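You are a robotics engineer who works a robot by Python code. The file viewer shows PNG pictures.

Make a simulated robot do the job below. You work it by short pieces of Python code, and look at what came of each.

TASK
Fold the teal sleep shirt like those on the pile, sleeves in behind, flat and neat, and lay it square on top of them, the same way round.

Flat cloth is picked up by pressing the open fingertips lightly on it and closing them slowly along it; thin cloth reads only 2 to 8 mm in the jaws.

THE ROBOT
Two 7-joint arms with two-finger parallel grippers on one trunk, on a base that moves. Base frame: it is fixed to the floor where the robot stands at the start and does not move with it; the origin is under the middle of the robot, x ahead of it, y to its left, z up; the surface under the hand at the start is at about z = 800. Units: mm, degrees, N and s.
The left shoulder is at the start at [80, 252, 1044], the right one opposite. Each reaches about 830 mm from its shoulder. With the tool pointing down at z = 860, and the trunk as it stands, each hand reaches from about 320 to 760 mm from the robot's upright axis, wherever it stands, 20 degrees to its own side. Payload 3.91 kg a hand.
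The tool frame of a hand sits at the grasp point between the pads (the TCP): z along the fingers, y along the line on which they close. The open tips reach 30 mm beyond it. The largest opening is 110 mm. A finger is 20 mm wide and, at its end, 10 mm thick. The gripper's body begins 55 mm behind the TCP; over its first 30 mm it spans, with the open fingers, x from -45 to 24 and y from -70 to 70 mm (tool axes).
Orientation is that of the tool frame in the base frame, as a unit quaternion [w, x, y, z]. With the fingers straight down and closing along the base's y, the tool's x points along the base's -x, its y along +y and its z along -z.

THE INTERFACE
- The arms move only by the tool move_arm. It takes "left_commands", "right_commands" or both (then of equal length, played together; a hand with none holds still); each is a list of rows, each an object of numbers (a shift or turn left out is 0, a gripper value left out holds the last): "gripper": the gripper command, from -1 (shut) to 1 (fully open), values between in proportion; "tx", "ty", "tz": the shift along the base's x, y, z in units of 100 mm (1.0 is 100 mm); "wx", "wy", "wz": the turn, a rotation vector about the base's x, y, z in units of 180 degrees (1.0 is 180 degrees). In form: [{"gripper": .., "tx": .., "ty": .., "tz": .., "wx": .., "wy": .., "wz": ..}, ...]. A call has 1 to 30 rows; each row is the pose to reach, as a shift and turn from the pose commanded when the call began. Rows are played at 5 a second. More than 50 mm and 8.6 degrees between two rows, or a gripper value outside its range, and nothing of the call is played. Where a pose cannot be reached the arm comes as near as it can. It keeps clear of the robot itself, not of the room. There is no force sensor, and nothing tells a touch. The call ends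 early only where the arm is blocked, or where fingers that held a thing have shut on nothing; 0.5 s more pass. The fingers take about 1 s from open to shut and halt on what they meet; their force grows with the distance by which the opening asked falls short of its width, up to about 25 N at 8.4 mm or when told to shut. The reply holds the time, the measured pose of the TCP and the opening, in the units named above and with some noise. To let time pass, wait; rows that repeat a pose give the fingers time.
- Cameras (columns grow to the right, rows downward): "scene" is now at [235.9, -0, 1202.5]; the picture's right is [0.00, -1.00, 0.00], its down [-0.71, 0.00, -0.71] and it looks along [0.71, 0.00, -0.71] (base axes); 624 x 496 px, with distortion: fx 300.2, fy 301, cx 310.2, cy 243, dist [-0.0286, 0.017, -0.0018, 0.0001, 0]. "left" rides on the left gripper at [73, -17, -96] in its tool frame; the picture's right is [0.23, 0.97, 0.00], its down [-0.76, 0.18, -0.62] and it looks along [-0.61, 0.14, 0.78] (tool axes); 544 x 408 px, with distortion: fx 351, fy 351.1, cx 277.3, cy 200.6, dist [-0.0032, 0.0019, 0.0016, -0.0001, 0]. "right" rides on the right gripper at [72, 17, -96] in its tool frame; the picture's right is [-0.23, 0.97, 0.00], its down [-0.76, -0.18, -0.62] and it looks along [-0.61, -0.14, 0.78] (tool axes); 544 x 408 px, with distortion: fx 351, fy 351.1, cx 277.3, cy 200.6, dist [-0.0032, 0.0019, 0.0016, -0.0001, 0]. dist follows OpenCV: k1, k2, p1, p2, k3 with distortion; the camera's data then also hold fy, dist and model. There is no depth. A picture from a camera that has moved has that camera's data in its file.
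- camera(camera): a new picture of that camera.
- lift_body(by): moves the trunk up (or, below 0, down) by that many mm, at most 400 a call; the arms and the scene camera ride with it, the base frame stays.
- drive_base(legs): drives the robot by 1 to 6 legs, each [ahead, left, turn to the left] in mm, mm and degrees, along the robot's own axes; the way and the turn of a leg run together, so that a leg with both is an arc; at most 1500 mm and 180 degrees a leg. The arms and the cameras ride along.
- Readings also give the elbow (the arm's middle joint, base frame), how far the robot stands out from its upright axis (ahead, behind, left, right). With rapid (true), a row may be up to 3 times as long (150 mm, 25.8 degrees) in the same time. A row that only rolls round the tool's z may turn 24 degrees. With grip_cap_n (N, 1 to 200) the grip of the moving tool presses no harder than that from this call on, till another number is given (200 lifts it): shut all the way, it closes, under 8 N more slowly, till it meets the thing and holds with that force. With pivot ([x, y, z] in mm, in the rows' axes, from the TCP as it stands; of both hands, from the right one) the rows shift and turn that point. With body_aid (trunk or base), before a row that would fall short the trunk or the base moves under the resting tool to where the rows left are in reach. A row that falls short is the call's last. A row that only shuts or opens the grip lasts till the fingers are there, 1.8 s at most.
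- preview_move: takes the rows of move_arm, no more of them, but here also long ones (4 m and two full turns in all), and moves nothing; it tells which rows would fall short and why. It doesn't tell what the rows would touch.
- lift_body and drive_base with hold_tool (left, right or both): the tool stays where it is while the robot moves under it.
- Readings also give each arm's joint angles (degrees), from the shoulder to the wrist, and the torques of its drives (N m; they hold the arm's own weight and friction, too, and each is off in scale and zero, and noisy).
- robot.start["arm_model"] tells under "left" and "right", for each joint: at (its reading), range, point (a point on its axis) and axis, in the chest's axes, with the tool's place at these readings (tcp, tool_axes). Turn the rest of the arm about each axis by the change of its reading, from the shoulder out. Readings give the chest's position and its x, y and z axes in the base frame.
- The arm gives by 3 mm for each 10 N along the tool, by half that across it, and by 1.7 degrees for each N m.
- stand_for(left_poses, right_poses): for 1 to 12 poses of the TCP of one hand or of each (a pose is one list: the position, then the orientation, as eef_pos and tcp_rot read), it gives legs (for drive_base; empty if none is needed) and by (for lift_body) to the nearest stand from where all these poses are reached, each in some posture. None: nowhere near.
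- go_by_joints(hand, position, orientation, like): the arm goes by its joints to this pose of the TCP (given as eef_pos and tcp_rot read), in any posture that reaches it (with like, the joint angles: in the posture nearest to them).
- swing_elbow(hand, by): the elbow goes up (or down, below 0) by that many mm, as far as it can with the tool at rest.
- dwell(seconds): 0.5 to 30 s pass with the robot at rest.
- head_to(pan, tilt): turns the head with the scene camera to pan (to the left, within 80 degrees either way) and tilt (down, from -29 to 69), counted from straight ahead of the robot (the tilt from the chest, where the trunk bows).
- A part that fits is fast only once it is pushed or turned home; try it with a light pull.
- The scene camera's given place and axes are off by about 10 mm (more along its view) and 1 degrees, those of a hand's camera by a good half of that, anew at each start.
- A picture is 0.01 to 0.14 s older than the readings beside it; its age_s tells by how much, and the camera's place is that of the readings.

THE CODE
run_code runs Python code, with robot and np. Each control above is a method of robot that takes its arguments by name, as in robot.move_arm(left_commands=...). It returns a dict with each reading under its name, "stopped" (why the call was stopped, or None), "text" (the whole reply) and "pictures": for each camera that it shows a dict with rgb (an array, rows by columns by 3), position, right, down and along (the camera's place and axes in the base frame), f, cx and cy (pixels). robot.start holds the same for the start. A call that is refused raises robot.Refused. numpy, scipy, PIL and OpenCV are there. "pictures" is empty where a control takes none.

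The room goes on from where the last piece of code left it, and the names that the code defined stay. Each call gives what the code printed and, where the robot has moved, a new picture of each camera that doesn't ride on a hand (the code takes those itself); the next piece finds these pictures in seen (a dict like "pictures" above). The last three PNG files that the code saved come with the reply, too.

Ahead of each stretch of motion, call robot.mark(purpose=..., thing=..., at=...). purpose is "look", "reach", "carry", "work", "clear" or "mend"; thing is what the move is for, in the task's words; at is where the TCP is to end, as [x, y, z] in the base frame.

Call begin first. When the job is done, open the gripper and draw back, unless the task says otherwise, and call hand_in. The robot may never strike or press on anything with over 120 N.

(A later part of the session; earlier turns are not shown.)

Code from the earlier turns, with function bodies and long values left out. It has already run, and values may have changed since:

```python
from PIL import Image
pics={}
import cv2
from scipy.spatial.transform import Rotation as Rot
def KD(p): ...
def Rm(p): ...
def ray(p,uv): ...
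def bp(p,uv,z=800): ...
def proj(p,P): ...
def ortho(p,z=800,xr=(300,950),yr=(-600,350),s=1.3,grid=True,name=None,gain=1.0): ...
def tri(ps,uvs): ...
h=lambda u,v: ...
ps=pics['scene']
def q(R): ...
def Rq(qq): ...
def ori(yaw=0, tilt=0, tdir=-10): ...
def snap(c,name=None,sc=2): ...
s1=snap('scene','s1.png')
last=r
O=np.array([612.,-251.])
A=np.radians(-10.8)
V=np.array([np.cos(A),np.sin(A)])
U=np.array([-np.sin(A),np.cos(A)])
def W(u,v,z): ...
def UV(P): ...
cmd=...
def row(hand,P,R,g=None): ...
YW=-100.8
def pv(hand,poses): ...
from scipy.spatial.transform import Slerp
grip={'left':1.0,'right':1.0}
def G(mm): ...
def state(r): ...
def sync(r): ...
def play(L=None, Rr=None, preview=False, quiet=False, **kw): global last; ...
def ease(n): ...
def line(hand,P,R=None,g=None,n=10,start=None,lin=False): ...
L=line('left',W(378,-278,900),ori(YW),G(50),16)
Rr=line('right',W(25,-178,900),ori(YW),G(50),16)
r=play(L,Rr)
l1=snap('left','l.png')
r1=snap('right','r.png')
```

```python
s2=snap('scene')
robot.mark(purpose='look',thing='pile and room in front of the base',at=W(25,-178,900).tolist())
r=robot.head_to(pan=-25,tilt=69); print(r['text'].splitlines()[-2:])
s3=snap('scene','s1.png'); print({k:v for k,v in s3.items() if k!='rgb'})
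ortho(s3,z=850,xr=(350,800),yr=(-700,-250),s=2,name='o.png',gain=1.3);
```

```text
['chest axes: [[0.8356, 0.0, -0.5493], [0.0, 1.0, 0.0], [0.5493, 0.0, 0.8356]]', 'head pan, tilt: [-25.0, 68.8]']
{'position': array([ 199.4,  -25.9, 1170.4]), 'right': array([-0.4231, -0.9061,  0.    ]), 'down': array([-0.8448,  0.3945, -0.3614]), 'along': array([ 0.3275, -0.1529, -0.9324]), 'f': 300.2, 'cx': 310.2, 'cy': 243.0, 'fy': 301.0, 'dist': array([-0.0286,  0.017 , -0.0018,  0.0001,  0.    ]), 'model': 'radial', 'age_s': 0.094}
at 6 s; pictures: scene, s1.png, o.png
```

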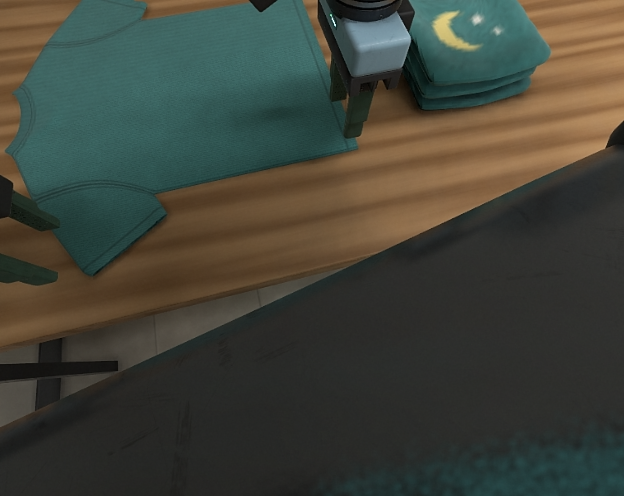

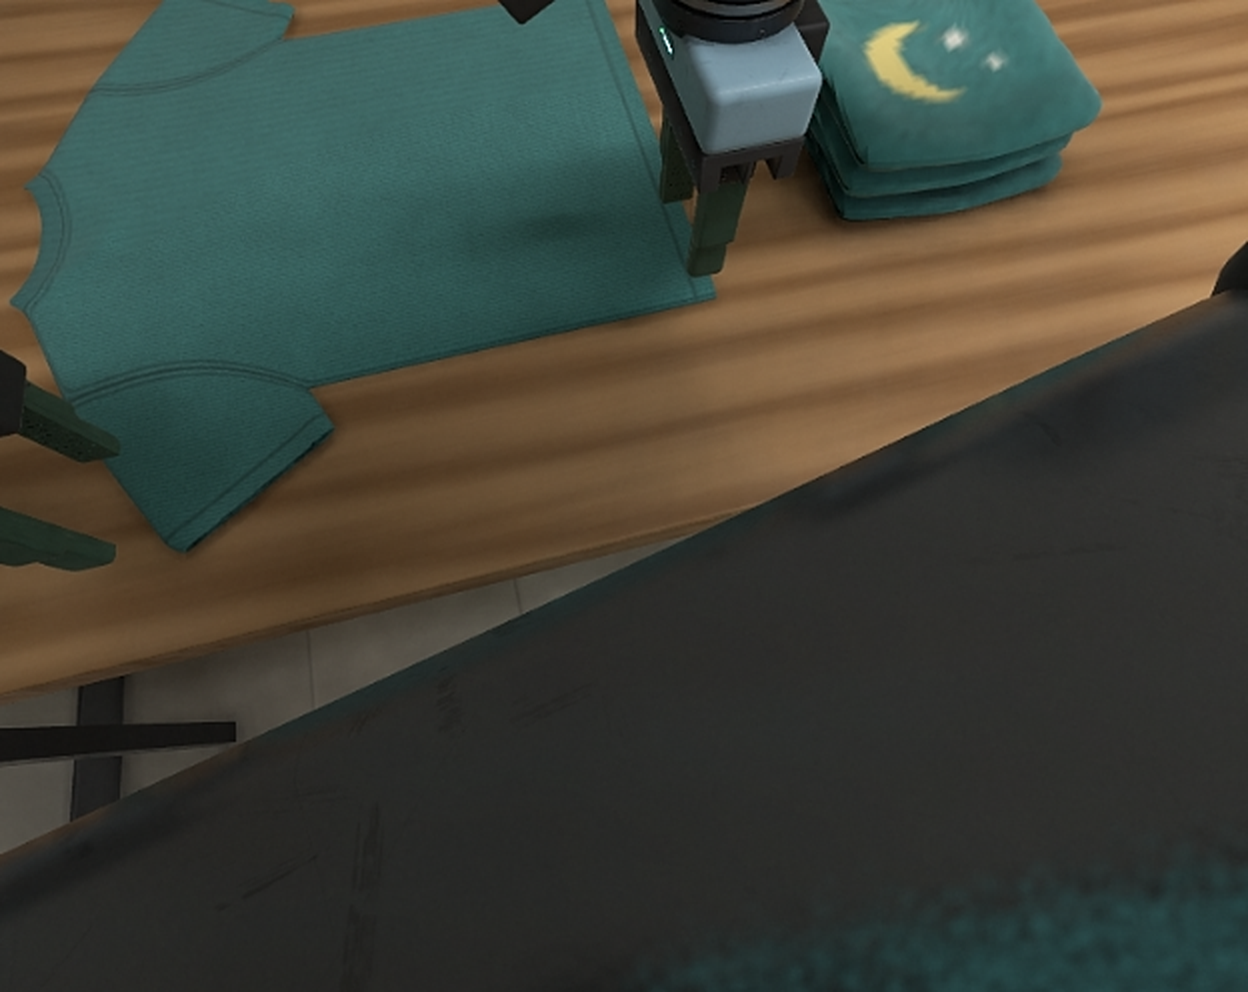

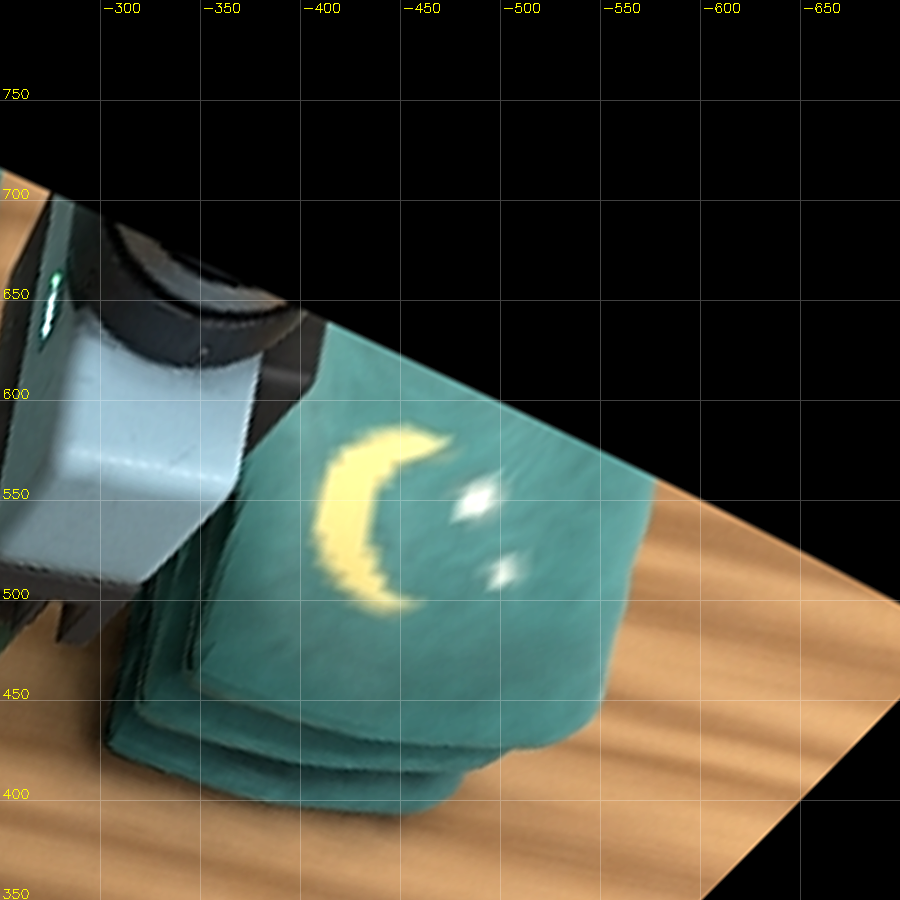

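```python
print('star',tri([s3,pics['right']],[h(995,62),h(147,393)]),tri([s1,pics['right']],[h(1232,510),h(147,393)]))
print('moon tip',tri([s3,s1],[h(964,92),h(1199,529)]))
print('pile near-left top',tri([s3,pics['right']],[h(866,164),h(347,270)]))
print('pile near-right top',tri([s3,pics['right']],[h(1100,110),h(7,297)]))
print('hem corner',tri([r1,pics['right']],[h(563,271),h(565,142)]),tri([r1,s3],[h(563,271),h(716,297)]),bp(r1,h(563,271),803),UV(bp(r1,h(563,271),803)))
print('sleeve inner',tri([l1,pics['left']],[h(626,442),h(420,205)]),UV(bp(l1,h(626,442),803)))
print('sleeve tip',tri([l1,pics['left']],[h(521,146),h(630,176)]),UV(bp(l1,[h(521,146),h(545,118)],803)))
for uv in [(220,262),(272,300),(230,90),(210,125),(185,110),(305,175),(305,115),(88,310),(260,150),(305,20)]:
    d=ray(l1,h(*uv))[0];o=l1['position']
    print(uv,d.round(2),[(o+d*(y-o[1])/d[1]).round(0) for y in (150,60,0)])
Image.fromarray(np.clip(l1['rgb'][:230,:200]*1.5,0,255).astype(np.uint8)).resize((1000,1150),Image.LANCZOS).save('z.png')
```

```text
star (array([ 496. , -479.1,  865.8]), [np.float64(1.9), np.float64(1.9)]) (array([ 505.9, -498. ,  846. ]), [np.float64(0.0), np.float64(0.0)])
moon tip (array([ 454.7, -398.2,  893.9]), [np.float64(0.4), np.float64(0.4)])
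pile near-left top (array([ 450.2, -334.2,  863.6]), [np.float64(2.7), np.float64(2.7)])
pile near-right top (array([ 421.3, -512.7,  867.5]), [np.float64(1.2), np.float64(1.2)])
hem corner (array([ 431.2, -218.6,  801.4]), [np.float64(2.4), np.float64(2.4)]) (array([ 433.9, -215.5,  806.8]), [np.float64(2.2), np.float64(2.2)]) [[ 432.9067262  -219.82304636  803.        ]] [[  -2.934009  -181.7630181]]
sleeve inner (array([443.5,  66.8, 795. ]), [np.float64(1.2), np.float64(1.2)]) [[ 287.87621839 -228.99952717]]
sleeve tip (array([401.9, 176.7, 792.1]), [np.float64(1.8), np.float64(1.8)]) [[ 385.21763531 -288.40741109]
 [ 393.9903946  -283.63762714]]
(220, 262) [-0.41 -0.43 -0.8 ] [array([317., 150., 817.]), array([231.,  60., 649.]), array([174.,  -0., 536.])]
(272, 300) [-0.35 -0.48 -0.8 ] [array([338., 150., 837.]), array([271.,  60., 687.]), array([227.,   0., 587.])]
(230, 90) [-0.38 -0.24 -0.89] [array([257., 150., 647.]), array([116.,  60., 319.]), array([ 22.,   0., 101.])]
(210, 125) [-0.41 -0.28 -0.87] [array([268., 150., 699.]), array([137.,  60., 420.]), array([ 49.,   0., 233.])]
(185, 110) [-0.43 -0.26 -0.86] [array([250., 150., 680.]), array([102.,  60., 384.]), array([  4.,   0., 186.])]
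(305, 175) [-0.31 -0.34 -0.89] [array([321., 150., 750.]), array([240.,  60., 518.]), array([186.,   0., 363.])]
(305, 115) [-0.31 -0.28 -0.91] [array([302., 150., 680.]), array([202.,  60., 383.]), array([136.,   0., 186.])]
(88, 310) [-0.54 -0.45 -0.71] [array([294., 150., 845.]), array([187.,  60., 703.]), array([116.,   0., 608.])]
(260, 150) [-0.36 -0.31 -0.88] [array([298., 150., 726.]), array([194.,  60., 472.]), array([125.,   0., 303.])]
(305, 20) [-0.3  -0.17 -0.94] [array([245., 150., 479.]), array([92., 60., -7.]), array([ -10.,    0., -331.])]
at 6 s; pictures: z.png
```

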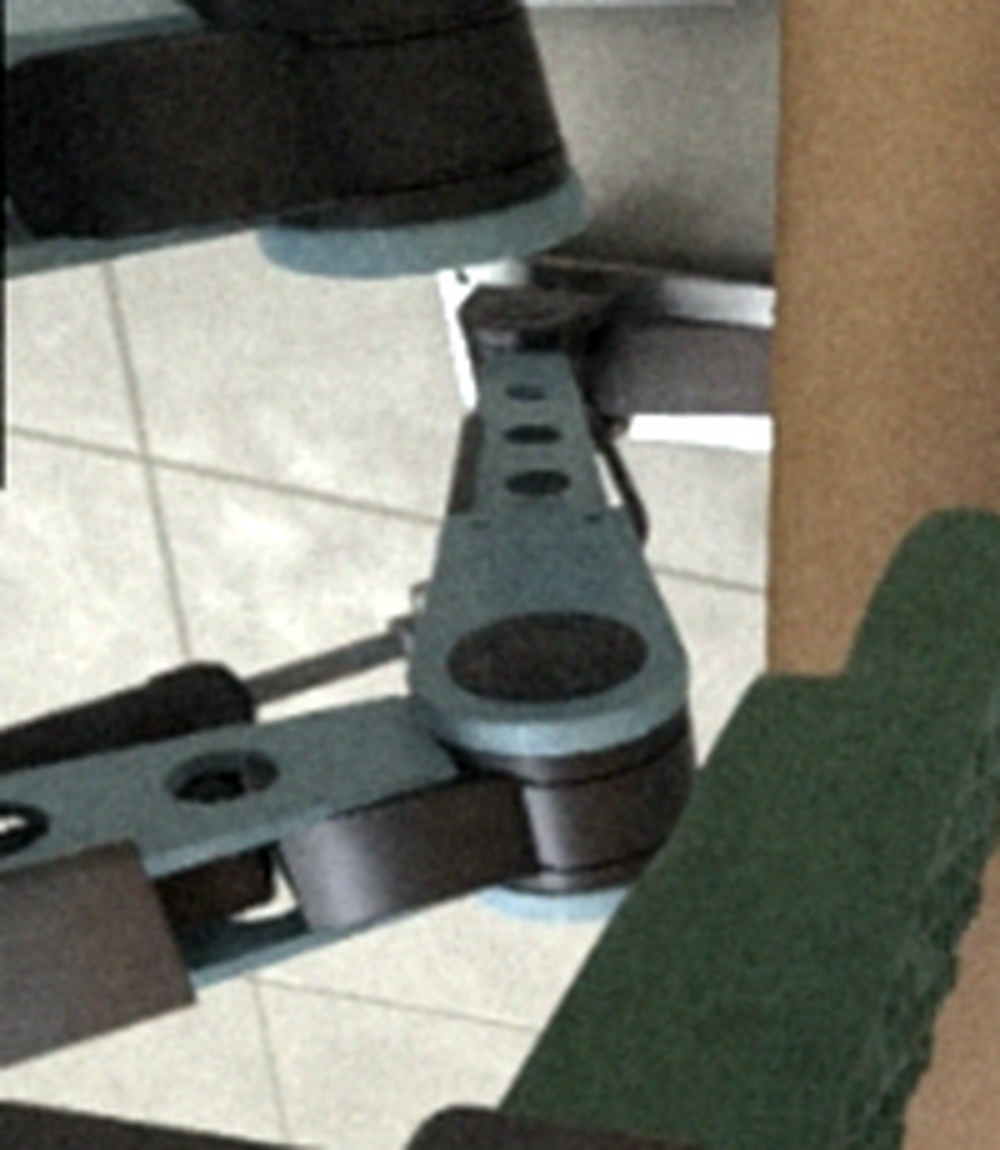

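```python
def orthoUV(p,z=803,ur=(-50,560),vr=(-330,330),s=1.6,name=None,gain=1.3,step=50):
    vs=np.arange(vr[1],vr[0],-1/s); us=np.arange(ur[1],ur[0],-1/s)
    Uu,Vv=np.meshgrid(us,vs); XY=O+Uu[...,None]*U+Vv[...,None]*V
    uv=proj(p,np.c_[XY.reshape(-1,2),np.full(Uu.size,z)]).astype(np.float32)
    im=cv2.remap(p['rgb'],uv[:,0].reshape(Uu.shape),uv[:,1].reshape(Uu.shape),cv2.INTER_CUBIC)
    im=np.clip(im*gain,0,255).astype(np.uint8); ov=im.copy()
    for v in range(int(np.ceil(vr[0]/step)*step),int(vr[1]),step):
        y=int(round((vr[1]-v)*s)); cv2.line(ov,(0,y),(im.shape[1],y),(255,255,255),1)
        for a in (im,ov): cv2.putText(a,str(v),(2,y-2),0,0.45,(255,255,0),1)
    for u in range(int(np.ceil(ur[0]/step)*step),int(ur[1]),step):
        x=int(round((ur[1]-u)*s)); cv2.line(ov,(x,0),(x,im.shape[0]),(255,255,255),1)
        for a in (im,ov): cv2.putText(a,str(u),(x+2,12),0,0.45,(255,255,0),1)
    im=cv2.addWeighted(im,0.75,ov,0.25,0)
    if name: Image.fromarray(im).save(name)
    return im
ims=[orthoUV(p,862,(-350,-50),(-200,150),2,gain=1.5) for p in (s3,s1,pics['right'])]
Image.fromarray(np.hstack(ims)).save('o.png')
orthoUV(s2,803,name='o2.png');
```

```text
at 6 s; pictures: o.png, o2.png
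```

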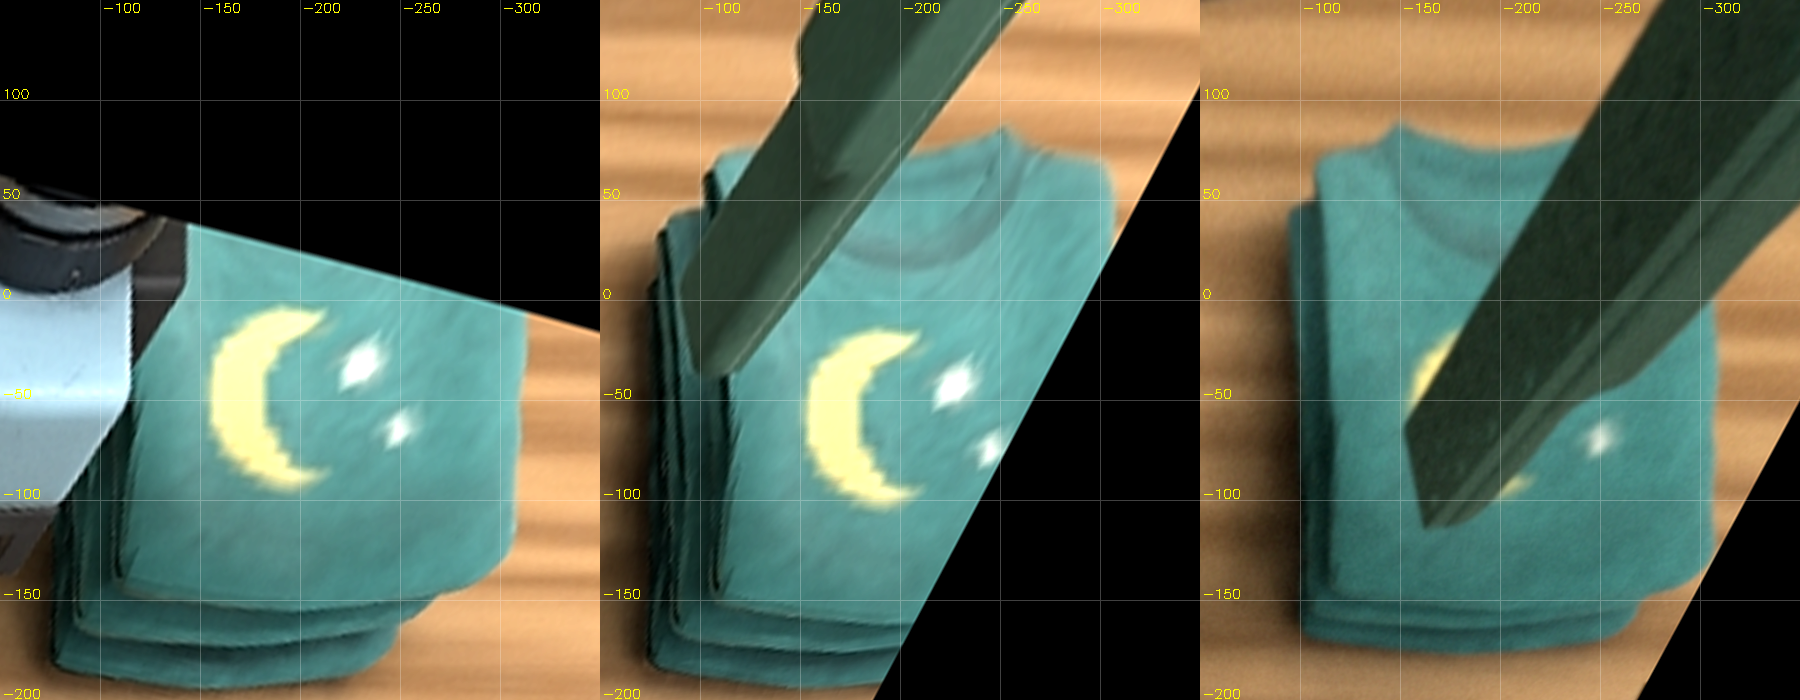

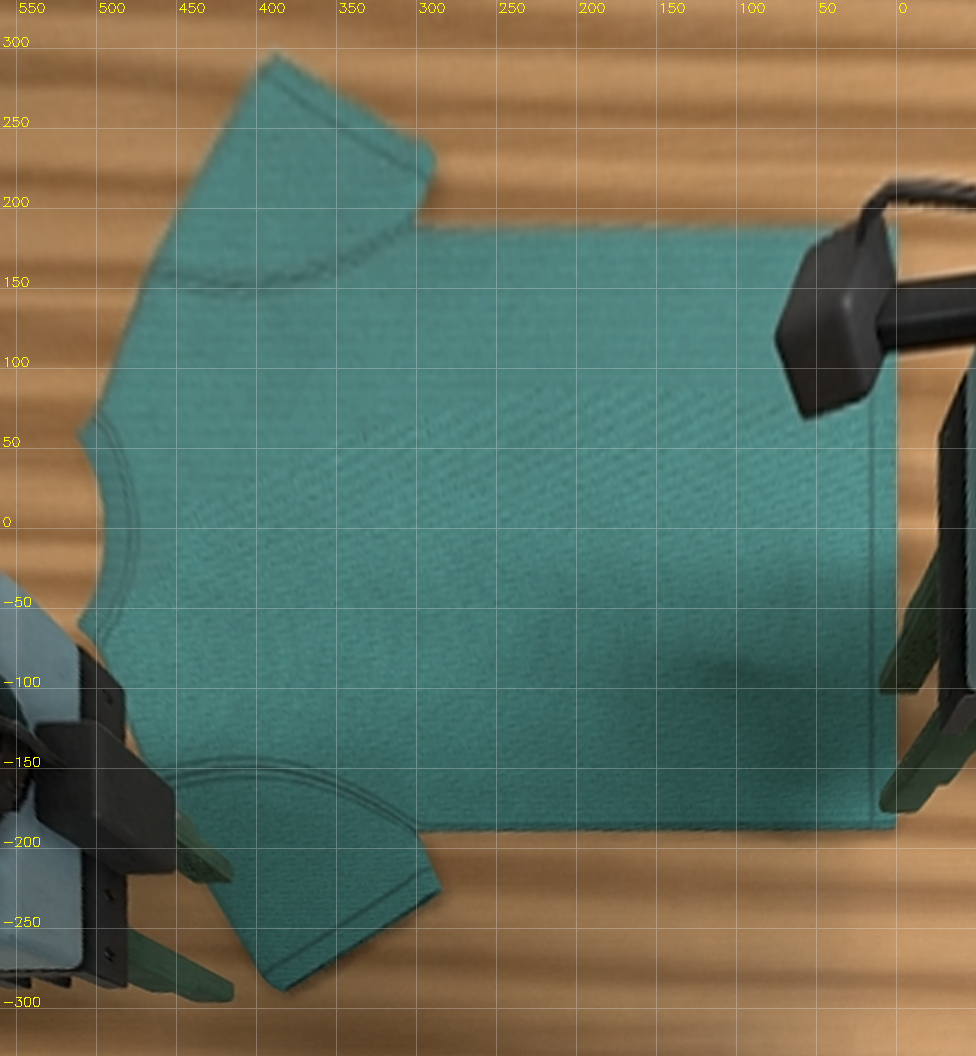

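```python
robot.mark(purpose='reach',thing='near sleeve and near hem corner of the teal sleep shirt',at=W(386,-276,830).tolist())
r=robot.head_to(pan=-10,tilt=52)
L=line('left',W(386,-276,838),n=5); Rr=line('right',W(22,-170,838),n=5)
r=play(L,Rr)
l2=snap('left','l.png'); r2=snap('right','r.png')
def tq(n=6):
    a=[robot.camera(camera='left') for _ in range(n)]
    return {k:np.mean([x[k+'_joint torques'] for x in a],0).round(2) for k in ('left','right')} if 'left_joint torques' in a[0] else list(a[0].keys())
print(tq(2))
```

```text
left [413.2, 179.6, 838.1] uv [ 385.7 -276. ] err [-0.  -0.3  0.1] w 49.0 q [118.1, 47.1, -87.3, 126.5, 86.7, -91.4, -21.5] tq [20.33, 1.81, 10.65, 1.42, 0.15, -0.13, 0.11] elb [327.1, 475.0, 1022.9]
right [449.2, -197.6, 837.6] uv [  21.9 -169.9] err [ 0.1 -0.1 -0.4] w 49.0 q [140.6, 45.1, -113.8, 119.7, -84.8, 74.4, -7.8] tq [16.1, -1.34, 7.43, -0.64, -0.14, -0.13, 0.04] elb [326.1, -468.1, 1108.0]
t 8.9 stopped None base [-3.2, 1.9, -0.1] chest [63.0, 0.2, 1055.4] | head pan, tilt: [-10.0, 51.9]
['stopped', 'text', 'taken', 'pictures']
at 9 s; pictures: scene, l.png, r.png
```

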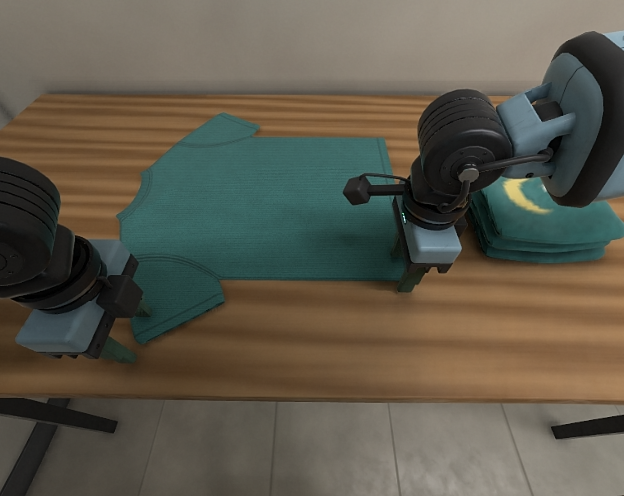

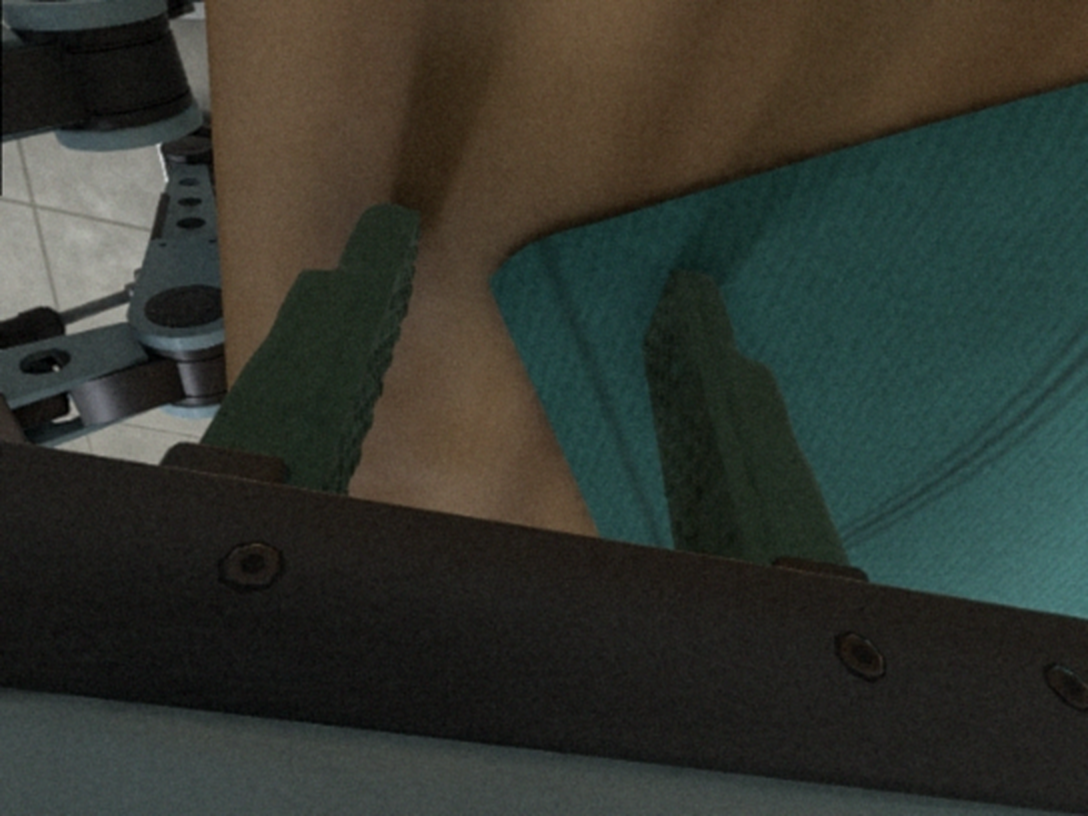

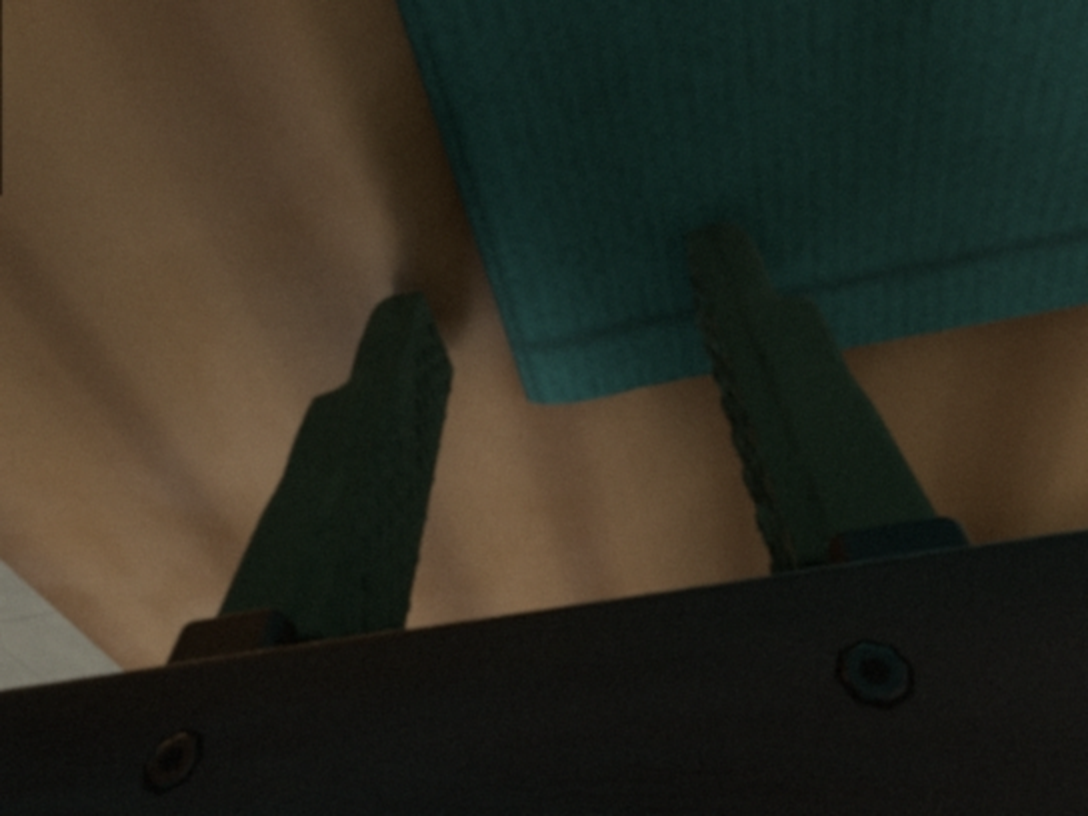

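```python
print(tri([l1,l2],[h(521,146),h(491,286)]),tri([r1,r2],[h(563,271),h(527,401)]))
# fingertip check: project model fingertip corners
def tipcorners(hand,w):
    P,R=cmd[hand]; return np.array([P+R.apply([x,y,30]) for y in (-w/2,w/2) for x in (10,-10)])
print((proj(l2,tipcorners('left',49))*2+.5).round(0)); print((proj(r2,tipcorners('right',49))*2+.5).round(0))
for z in (834,831):
    r=play([(W(386,-276,z),cmd['left'][1],None)],[(W(22,-170,z),cmd['right'][1],None)])
```

```text
(array([400.7, 184. , 810.4]), [np.float64(0.4), np.float64(0.4)]) (array([ 434.7, -215.2,  812.1]), [np.float64(0.1), np.float64(0.1)])
[[443. 231.]
 [431. 318.]
 [683. 283.]
 [652. 362.]]
[[426. 287.]
 [456. 365.]
 [667. 236.]
 [679. 322.]]
left [413.9, 179.7, 834.1] uv [ 386.  -275.3] err [ 0.7 -0.2  0.1] w 49.0 q [117.7, 47.0, -87.6, 126.3, 86.1, -91.1, -21.6] tq [19.4, 1.62, 10.34, 1.3, 0.12, -0.1, 0.14] elb [326.8, 475.0, 1021.1]
right [449.1, -196.9, 834.0] uv [  22.6 -170.2] err [-0.   0.6  0. ] w 49.0 q [140.1, 45.0, -114.0, 119.7, -85.4, 74.1, -7.6] tq [15.38, -0.9, 7.15, -0.42, -0.08, -0.07, 0.09] elb [327.1, -467.9, 1107.1]
t 9.5 stopped None base [-3.2, 1.9, -0.1] chest [62.9, 0.1, 1055.5] | head pan, tilt: [-10.0, 51.9]
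left [413.4, 179.7, 831.4] uv [ 385.9 -275.8] err [ 0.2 -0.2  0.4] w 49.3 q [117.3, 47.0, -87.7, 126.3, 85.7, -90.9, -21.6] tq [19.33, 1.73, 10.26, 1.55, 0.28, -0.13, 0.07] elb [326.8, 475.0, 1020.2]
right [449.1, -197.0, 833.4] uv [  22.5 -170.1] err [-0.   0.5  2.4] w 49.0 q [140.0, 45.0, -114.0, 119.8, -85.8, 74.0, -7.4] tq [14.74, -1.61, 5.62, -0.6, -0.08, -0.11, 0.11] elb [327.0, -468.1, 1106.1]
t 9.9 stopped None base [-3.3, 1.9, -0.1] chest [62.5, 0.2, 1055.5] | head pan, tilt: [-10.0, 51.9]
at 10 s; pictures: scene
```

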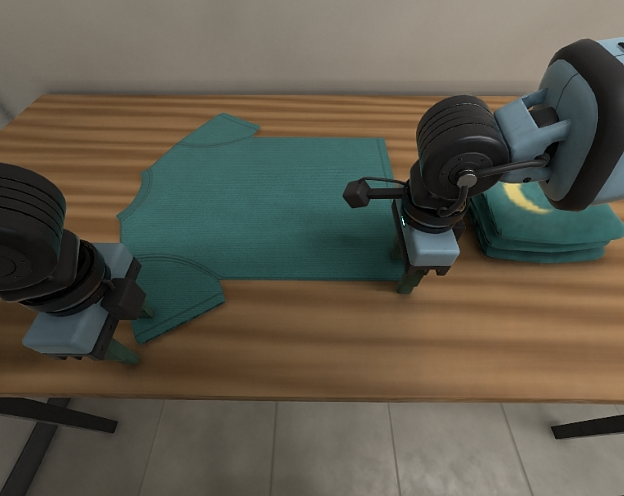

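```python
r=play([(W(386,-276,828.8),cmd['left'][1],None)],None)
l3=snap('left','l.png'); r3=snap('right','r.png')
```

```text
left [413.5, 179.7, 831.0] uv [ 385.9 -275.7] err [ 0.3 -0.2  2.2] w 49.0 q [117.3, 47.1, -87.7, 126.4, 85.4, -90.8, -21.5] tq [17.01, 1.67, 8.72, 1.54, 0.12, -0.01, 0.1] elb [326.9, 475.0, 1019.1]
right [449.1, -197.0, 833.3] uv [  22.5 -170.1] err [-0.   0.5  2.3] w 49.0 q [140.0, 45.0, -114.0, 119.8, -85.9, 74.0, -7.3] tq [14.32, -1.73, 6.32, -0.91, 0.05, -0.01, 0.03] elb [327.0, -468.1, 1106.1]
t 10.5 stopped None base [-3.2, 1.9, -0.1] chest [62.5, 0.1, 1055.5] | head pan, tilt: [-10.0, 51.9]
at 11 s; pictures: scene, l.png, r.png
```

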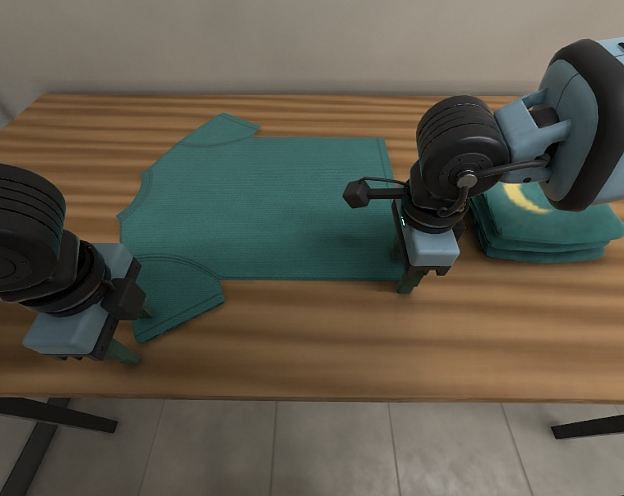

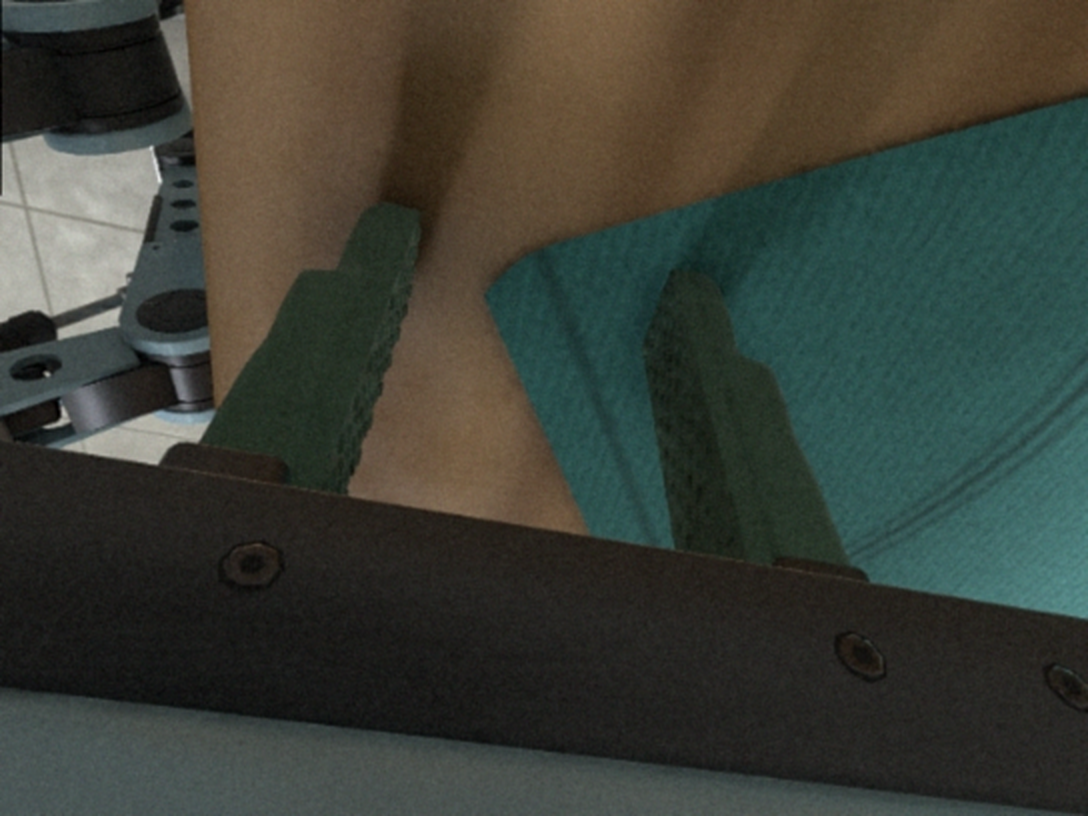

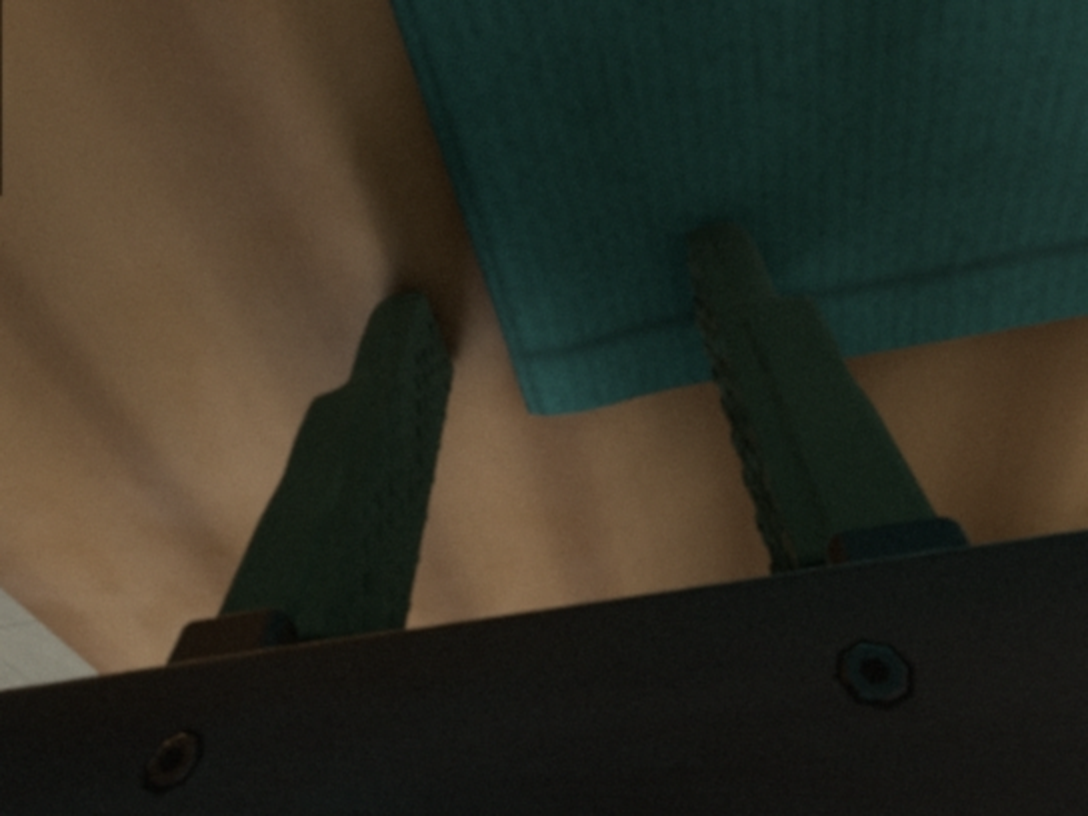

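```python
L=line('left',W(386,-256,829.4),g=-1,n=8,lin=True); Rr=line('right',W(22,-150,831.7),g=-1,n=8,lin=True)
L+=[L[-1]]*2; Rr+=[Rr[-1]]*2
r=play(L,Rr)
l3=snap('left','l.png'); r3=snap('right','r.png')
```

```text
left [432.5, 176.2, 831.0] uv [ 386.  -256.4] err [-0.4  0.1  1.6] w 2.6 q [117.2, 45.5, -87.4, 122.4, 85.5, -90.8, -23.9] tq [18.91, 1.16, 9.49, 0.85, -0.15, -0.04, 0.11] elb [333.0, 468.0, 1019.0]
right [467.7, -200.8, 833.9] uv [  22.3 -151.2] err [-1.1  0.5  2.2] w 7.2 q [139.3, 44.4, -113.4, 115.7, -84.9, 74.3, -10.8] tq [15.46, -1.65, 6.67, -1.69, -0.21, 0.03, 0.04] elb [330.0, -465.1, 1104.0]
t 13.0 stopped None base [-3.2, 1.9, -0.1] chest [62.4, 0.1, 1055.3] | head pan, tilt: [-10.0, 51.9]
at 13 s; pictures: scene, l.png, r.png
```

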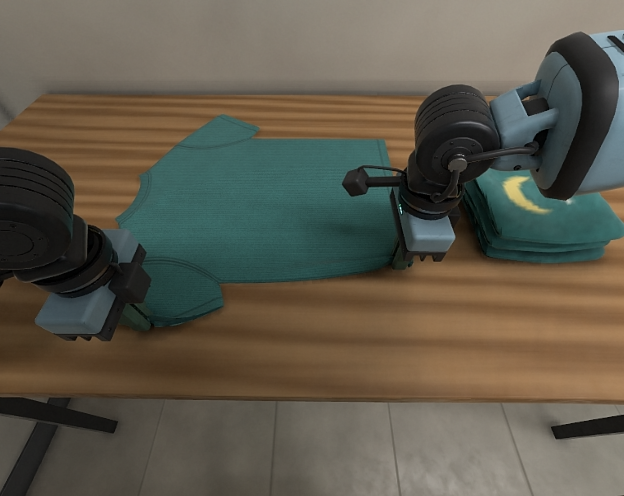

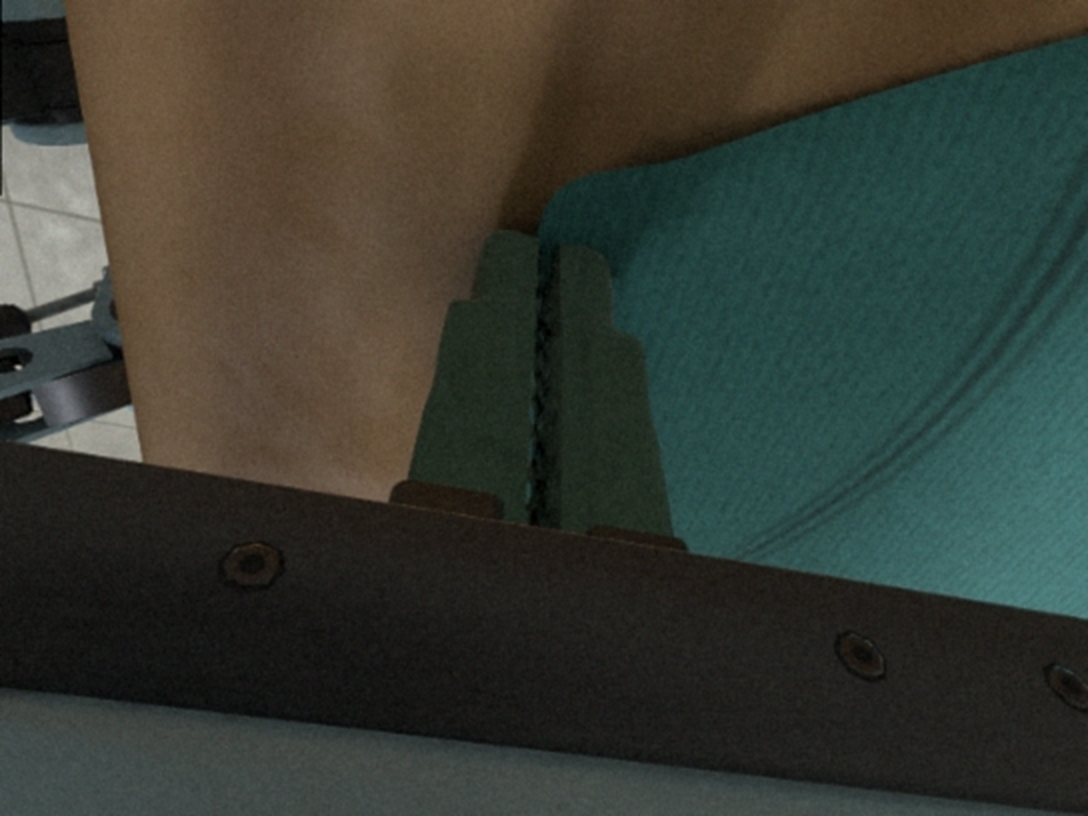

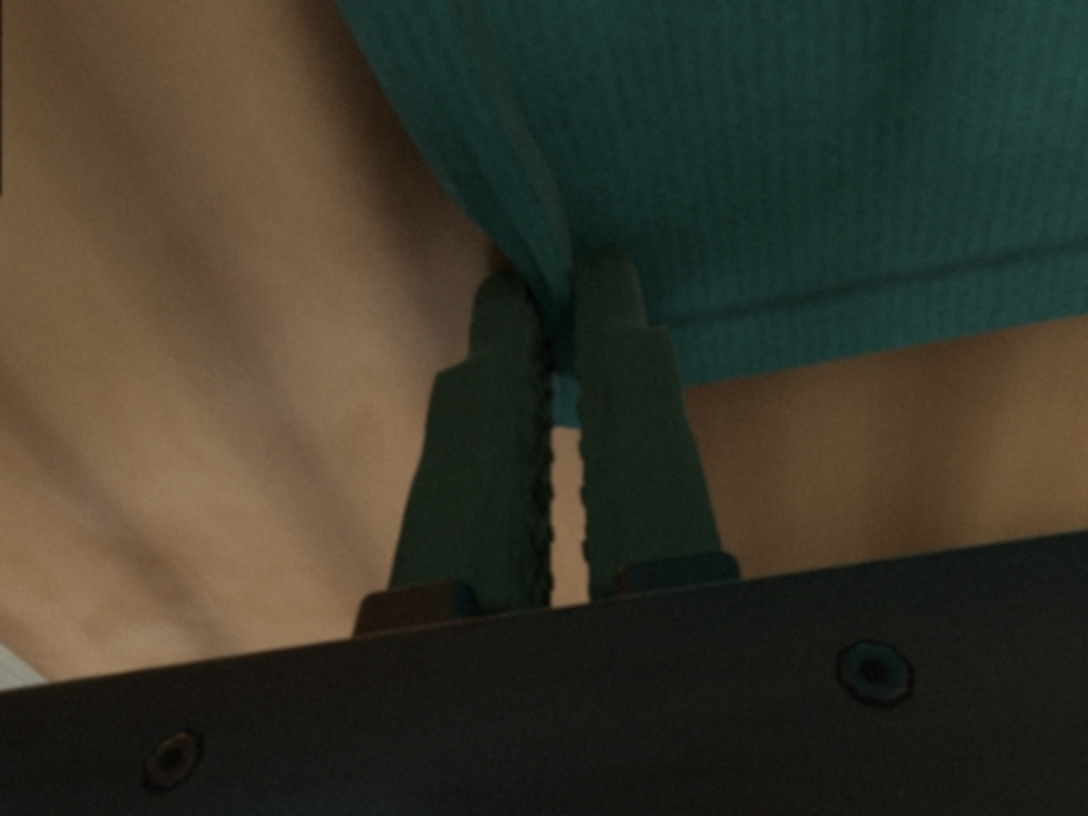

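```python
ZT={'left':801.0,'right':803.5}   # told height of the tips when they touch the table
def tip2tcp(u,v,z,R): return W(u,v,z)-R.apply([0,0,30])
def arc(hand,u,vf,r0,r1,k,th0,th1,n,tilt0,tilt1,sgn=1,h1=0,yaw=None):
    out=[]
    for t in ease(n):
        th=np.radians(th0+(th1-th0)*t); f=th/np.pi
        r=r0+(r1-r0)*f
        R=ori(YW if yaw is None else yaw,tilt0+(tilt1-tilt0)*t,-10.8)
        out.append((tip2tcp(u,vf-sgn*r*np.cos(th),ZT[hand]+k*r*np.sin(th)+h1*f,R),R,None))
    return out
robot.mark(purpose='work',thing='fold the near side and sleeve of the teal sleep shirt in',at=W(386,45,845).tolist())
L=arc('left',386,-103,153,148,0.88,0,90,12,0,0,h1=18); Rr=arc('right',22,-103,48,43,0.95,0,90,12,0,0,h1=18)
play(L,Rr,preview=True)
r=play(L,Rr)
l3=snap('left','l.png'); r3=snap('right','r.png'); s4=snap('scene','s.png')
```

```text
every row is in reach
left [583.0, 147.3, 972.8] uv [ 385.8 -103.1] err [-0.2 -0.2  0.4] w 2.6 q [131.9, 26.7, -82.3, 80.6, 95.6, -102.7, -45.5] tq [27.6, 0.88, 10.96, 0.77, -0.04, -0.02, -0.01] elb [387.1, 375.0, 1092.9]
right [514.6, -209.3, 885.6] uv [  22.7 -103.5] err [-0.3  0.8 -0.1] w 3.2 q [143.0, 42.3, -110.2, 104.9, -77.5, 80.0, -20.1] tq [18.77, -1.46, 8.02, -1.51, -0.09, -0.05, 0.05] elb [333.0, -455.1, 1121.9]
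t 15.9 stopped None base [-3.2, 1.9, -0.1] chest [63.3, 0.1, 1054.0] | head pan, tilt: [-10.0, 51.9]
at 17 s; pictures: scene, l.png, r.png, s.png
```

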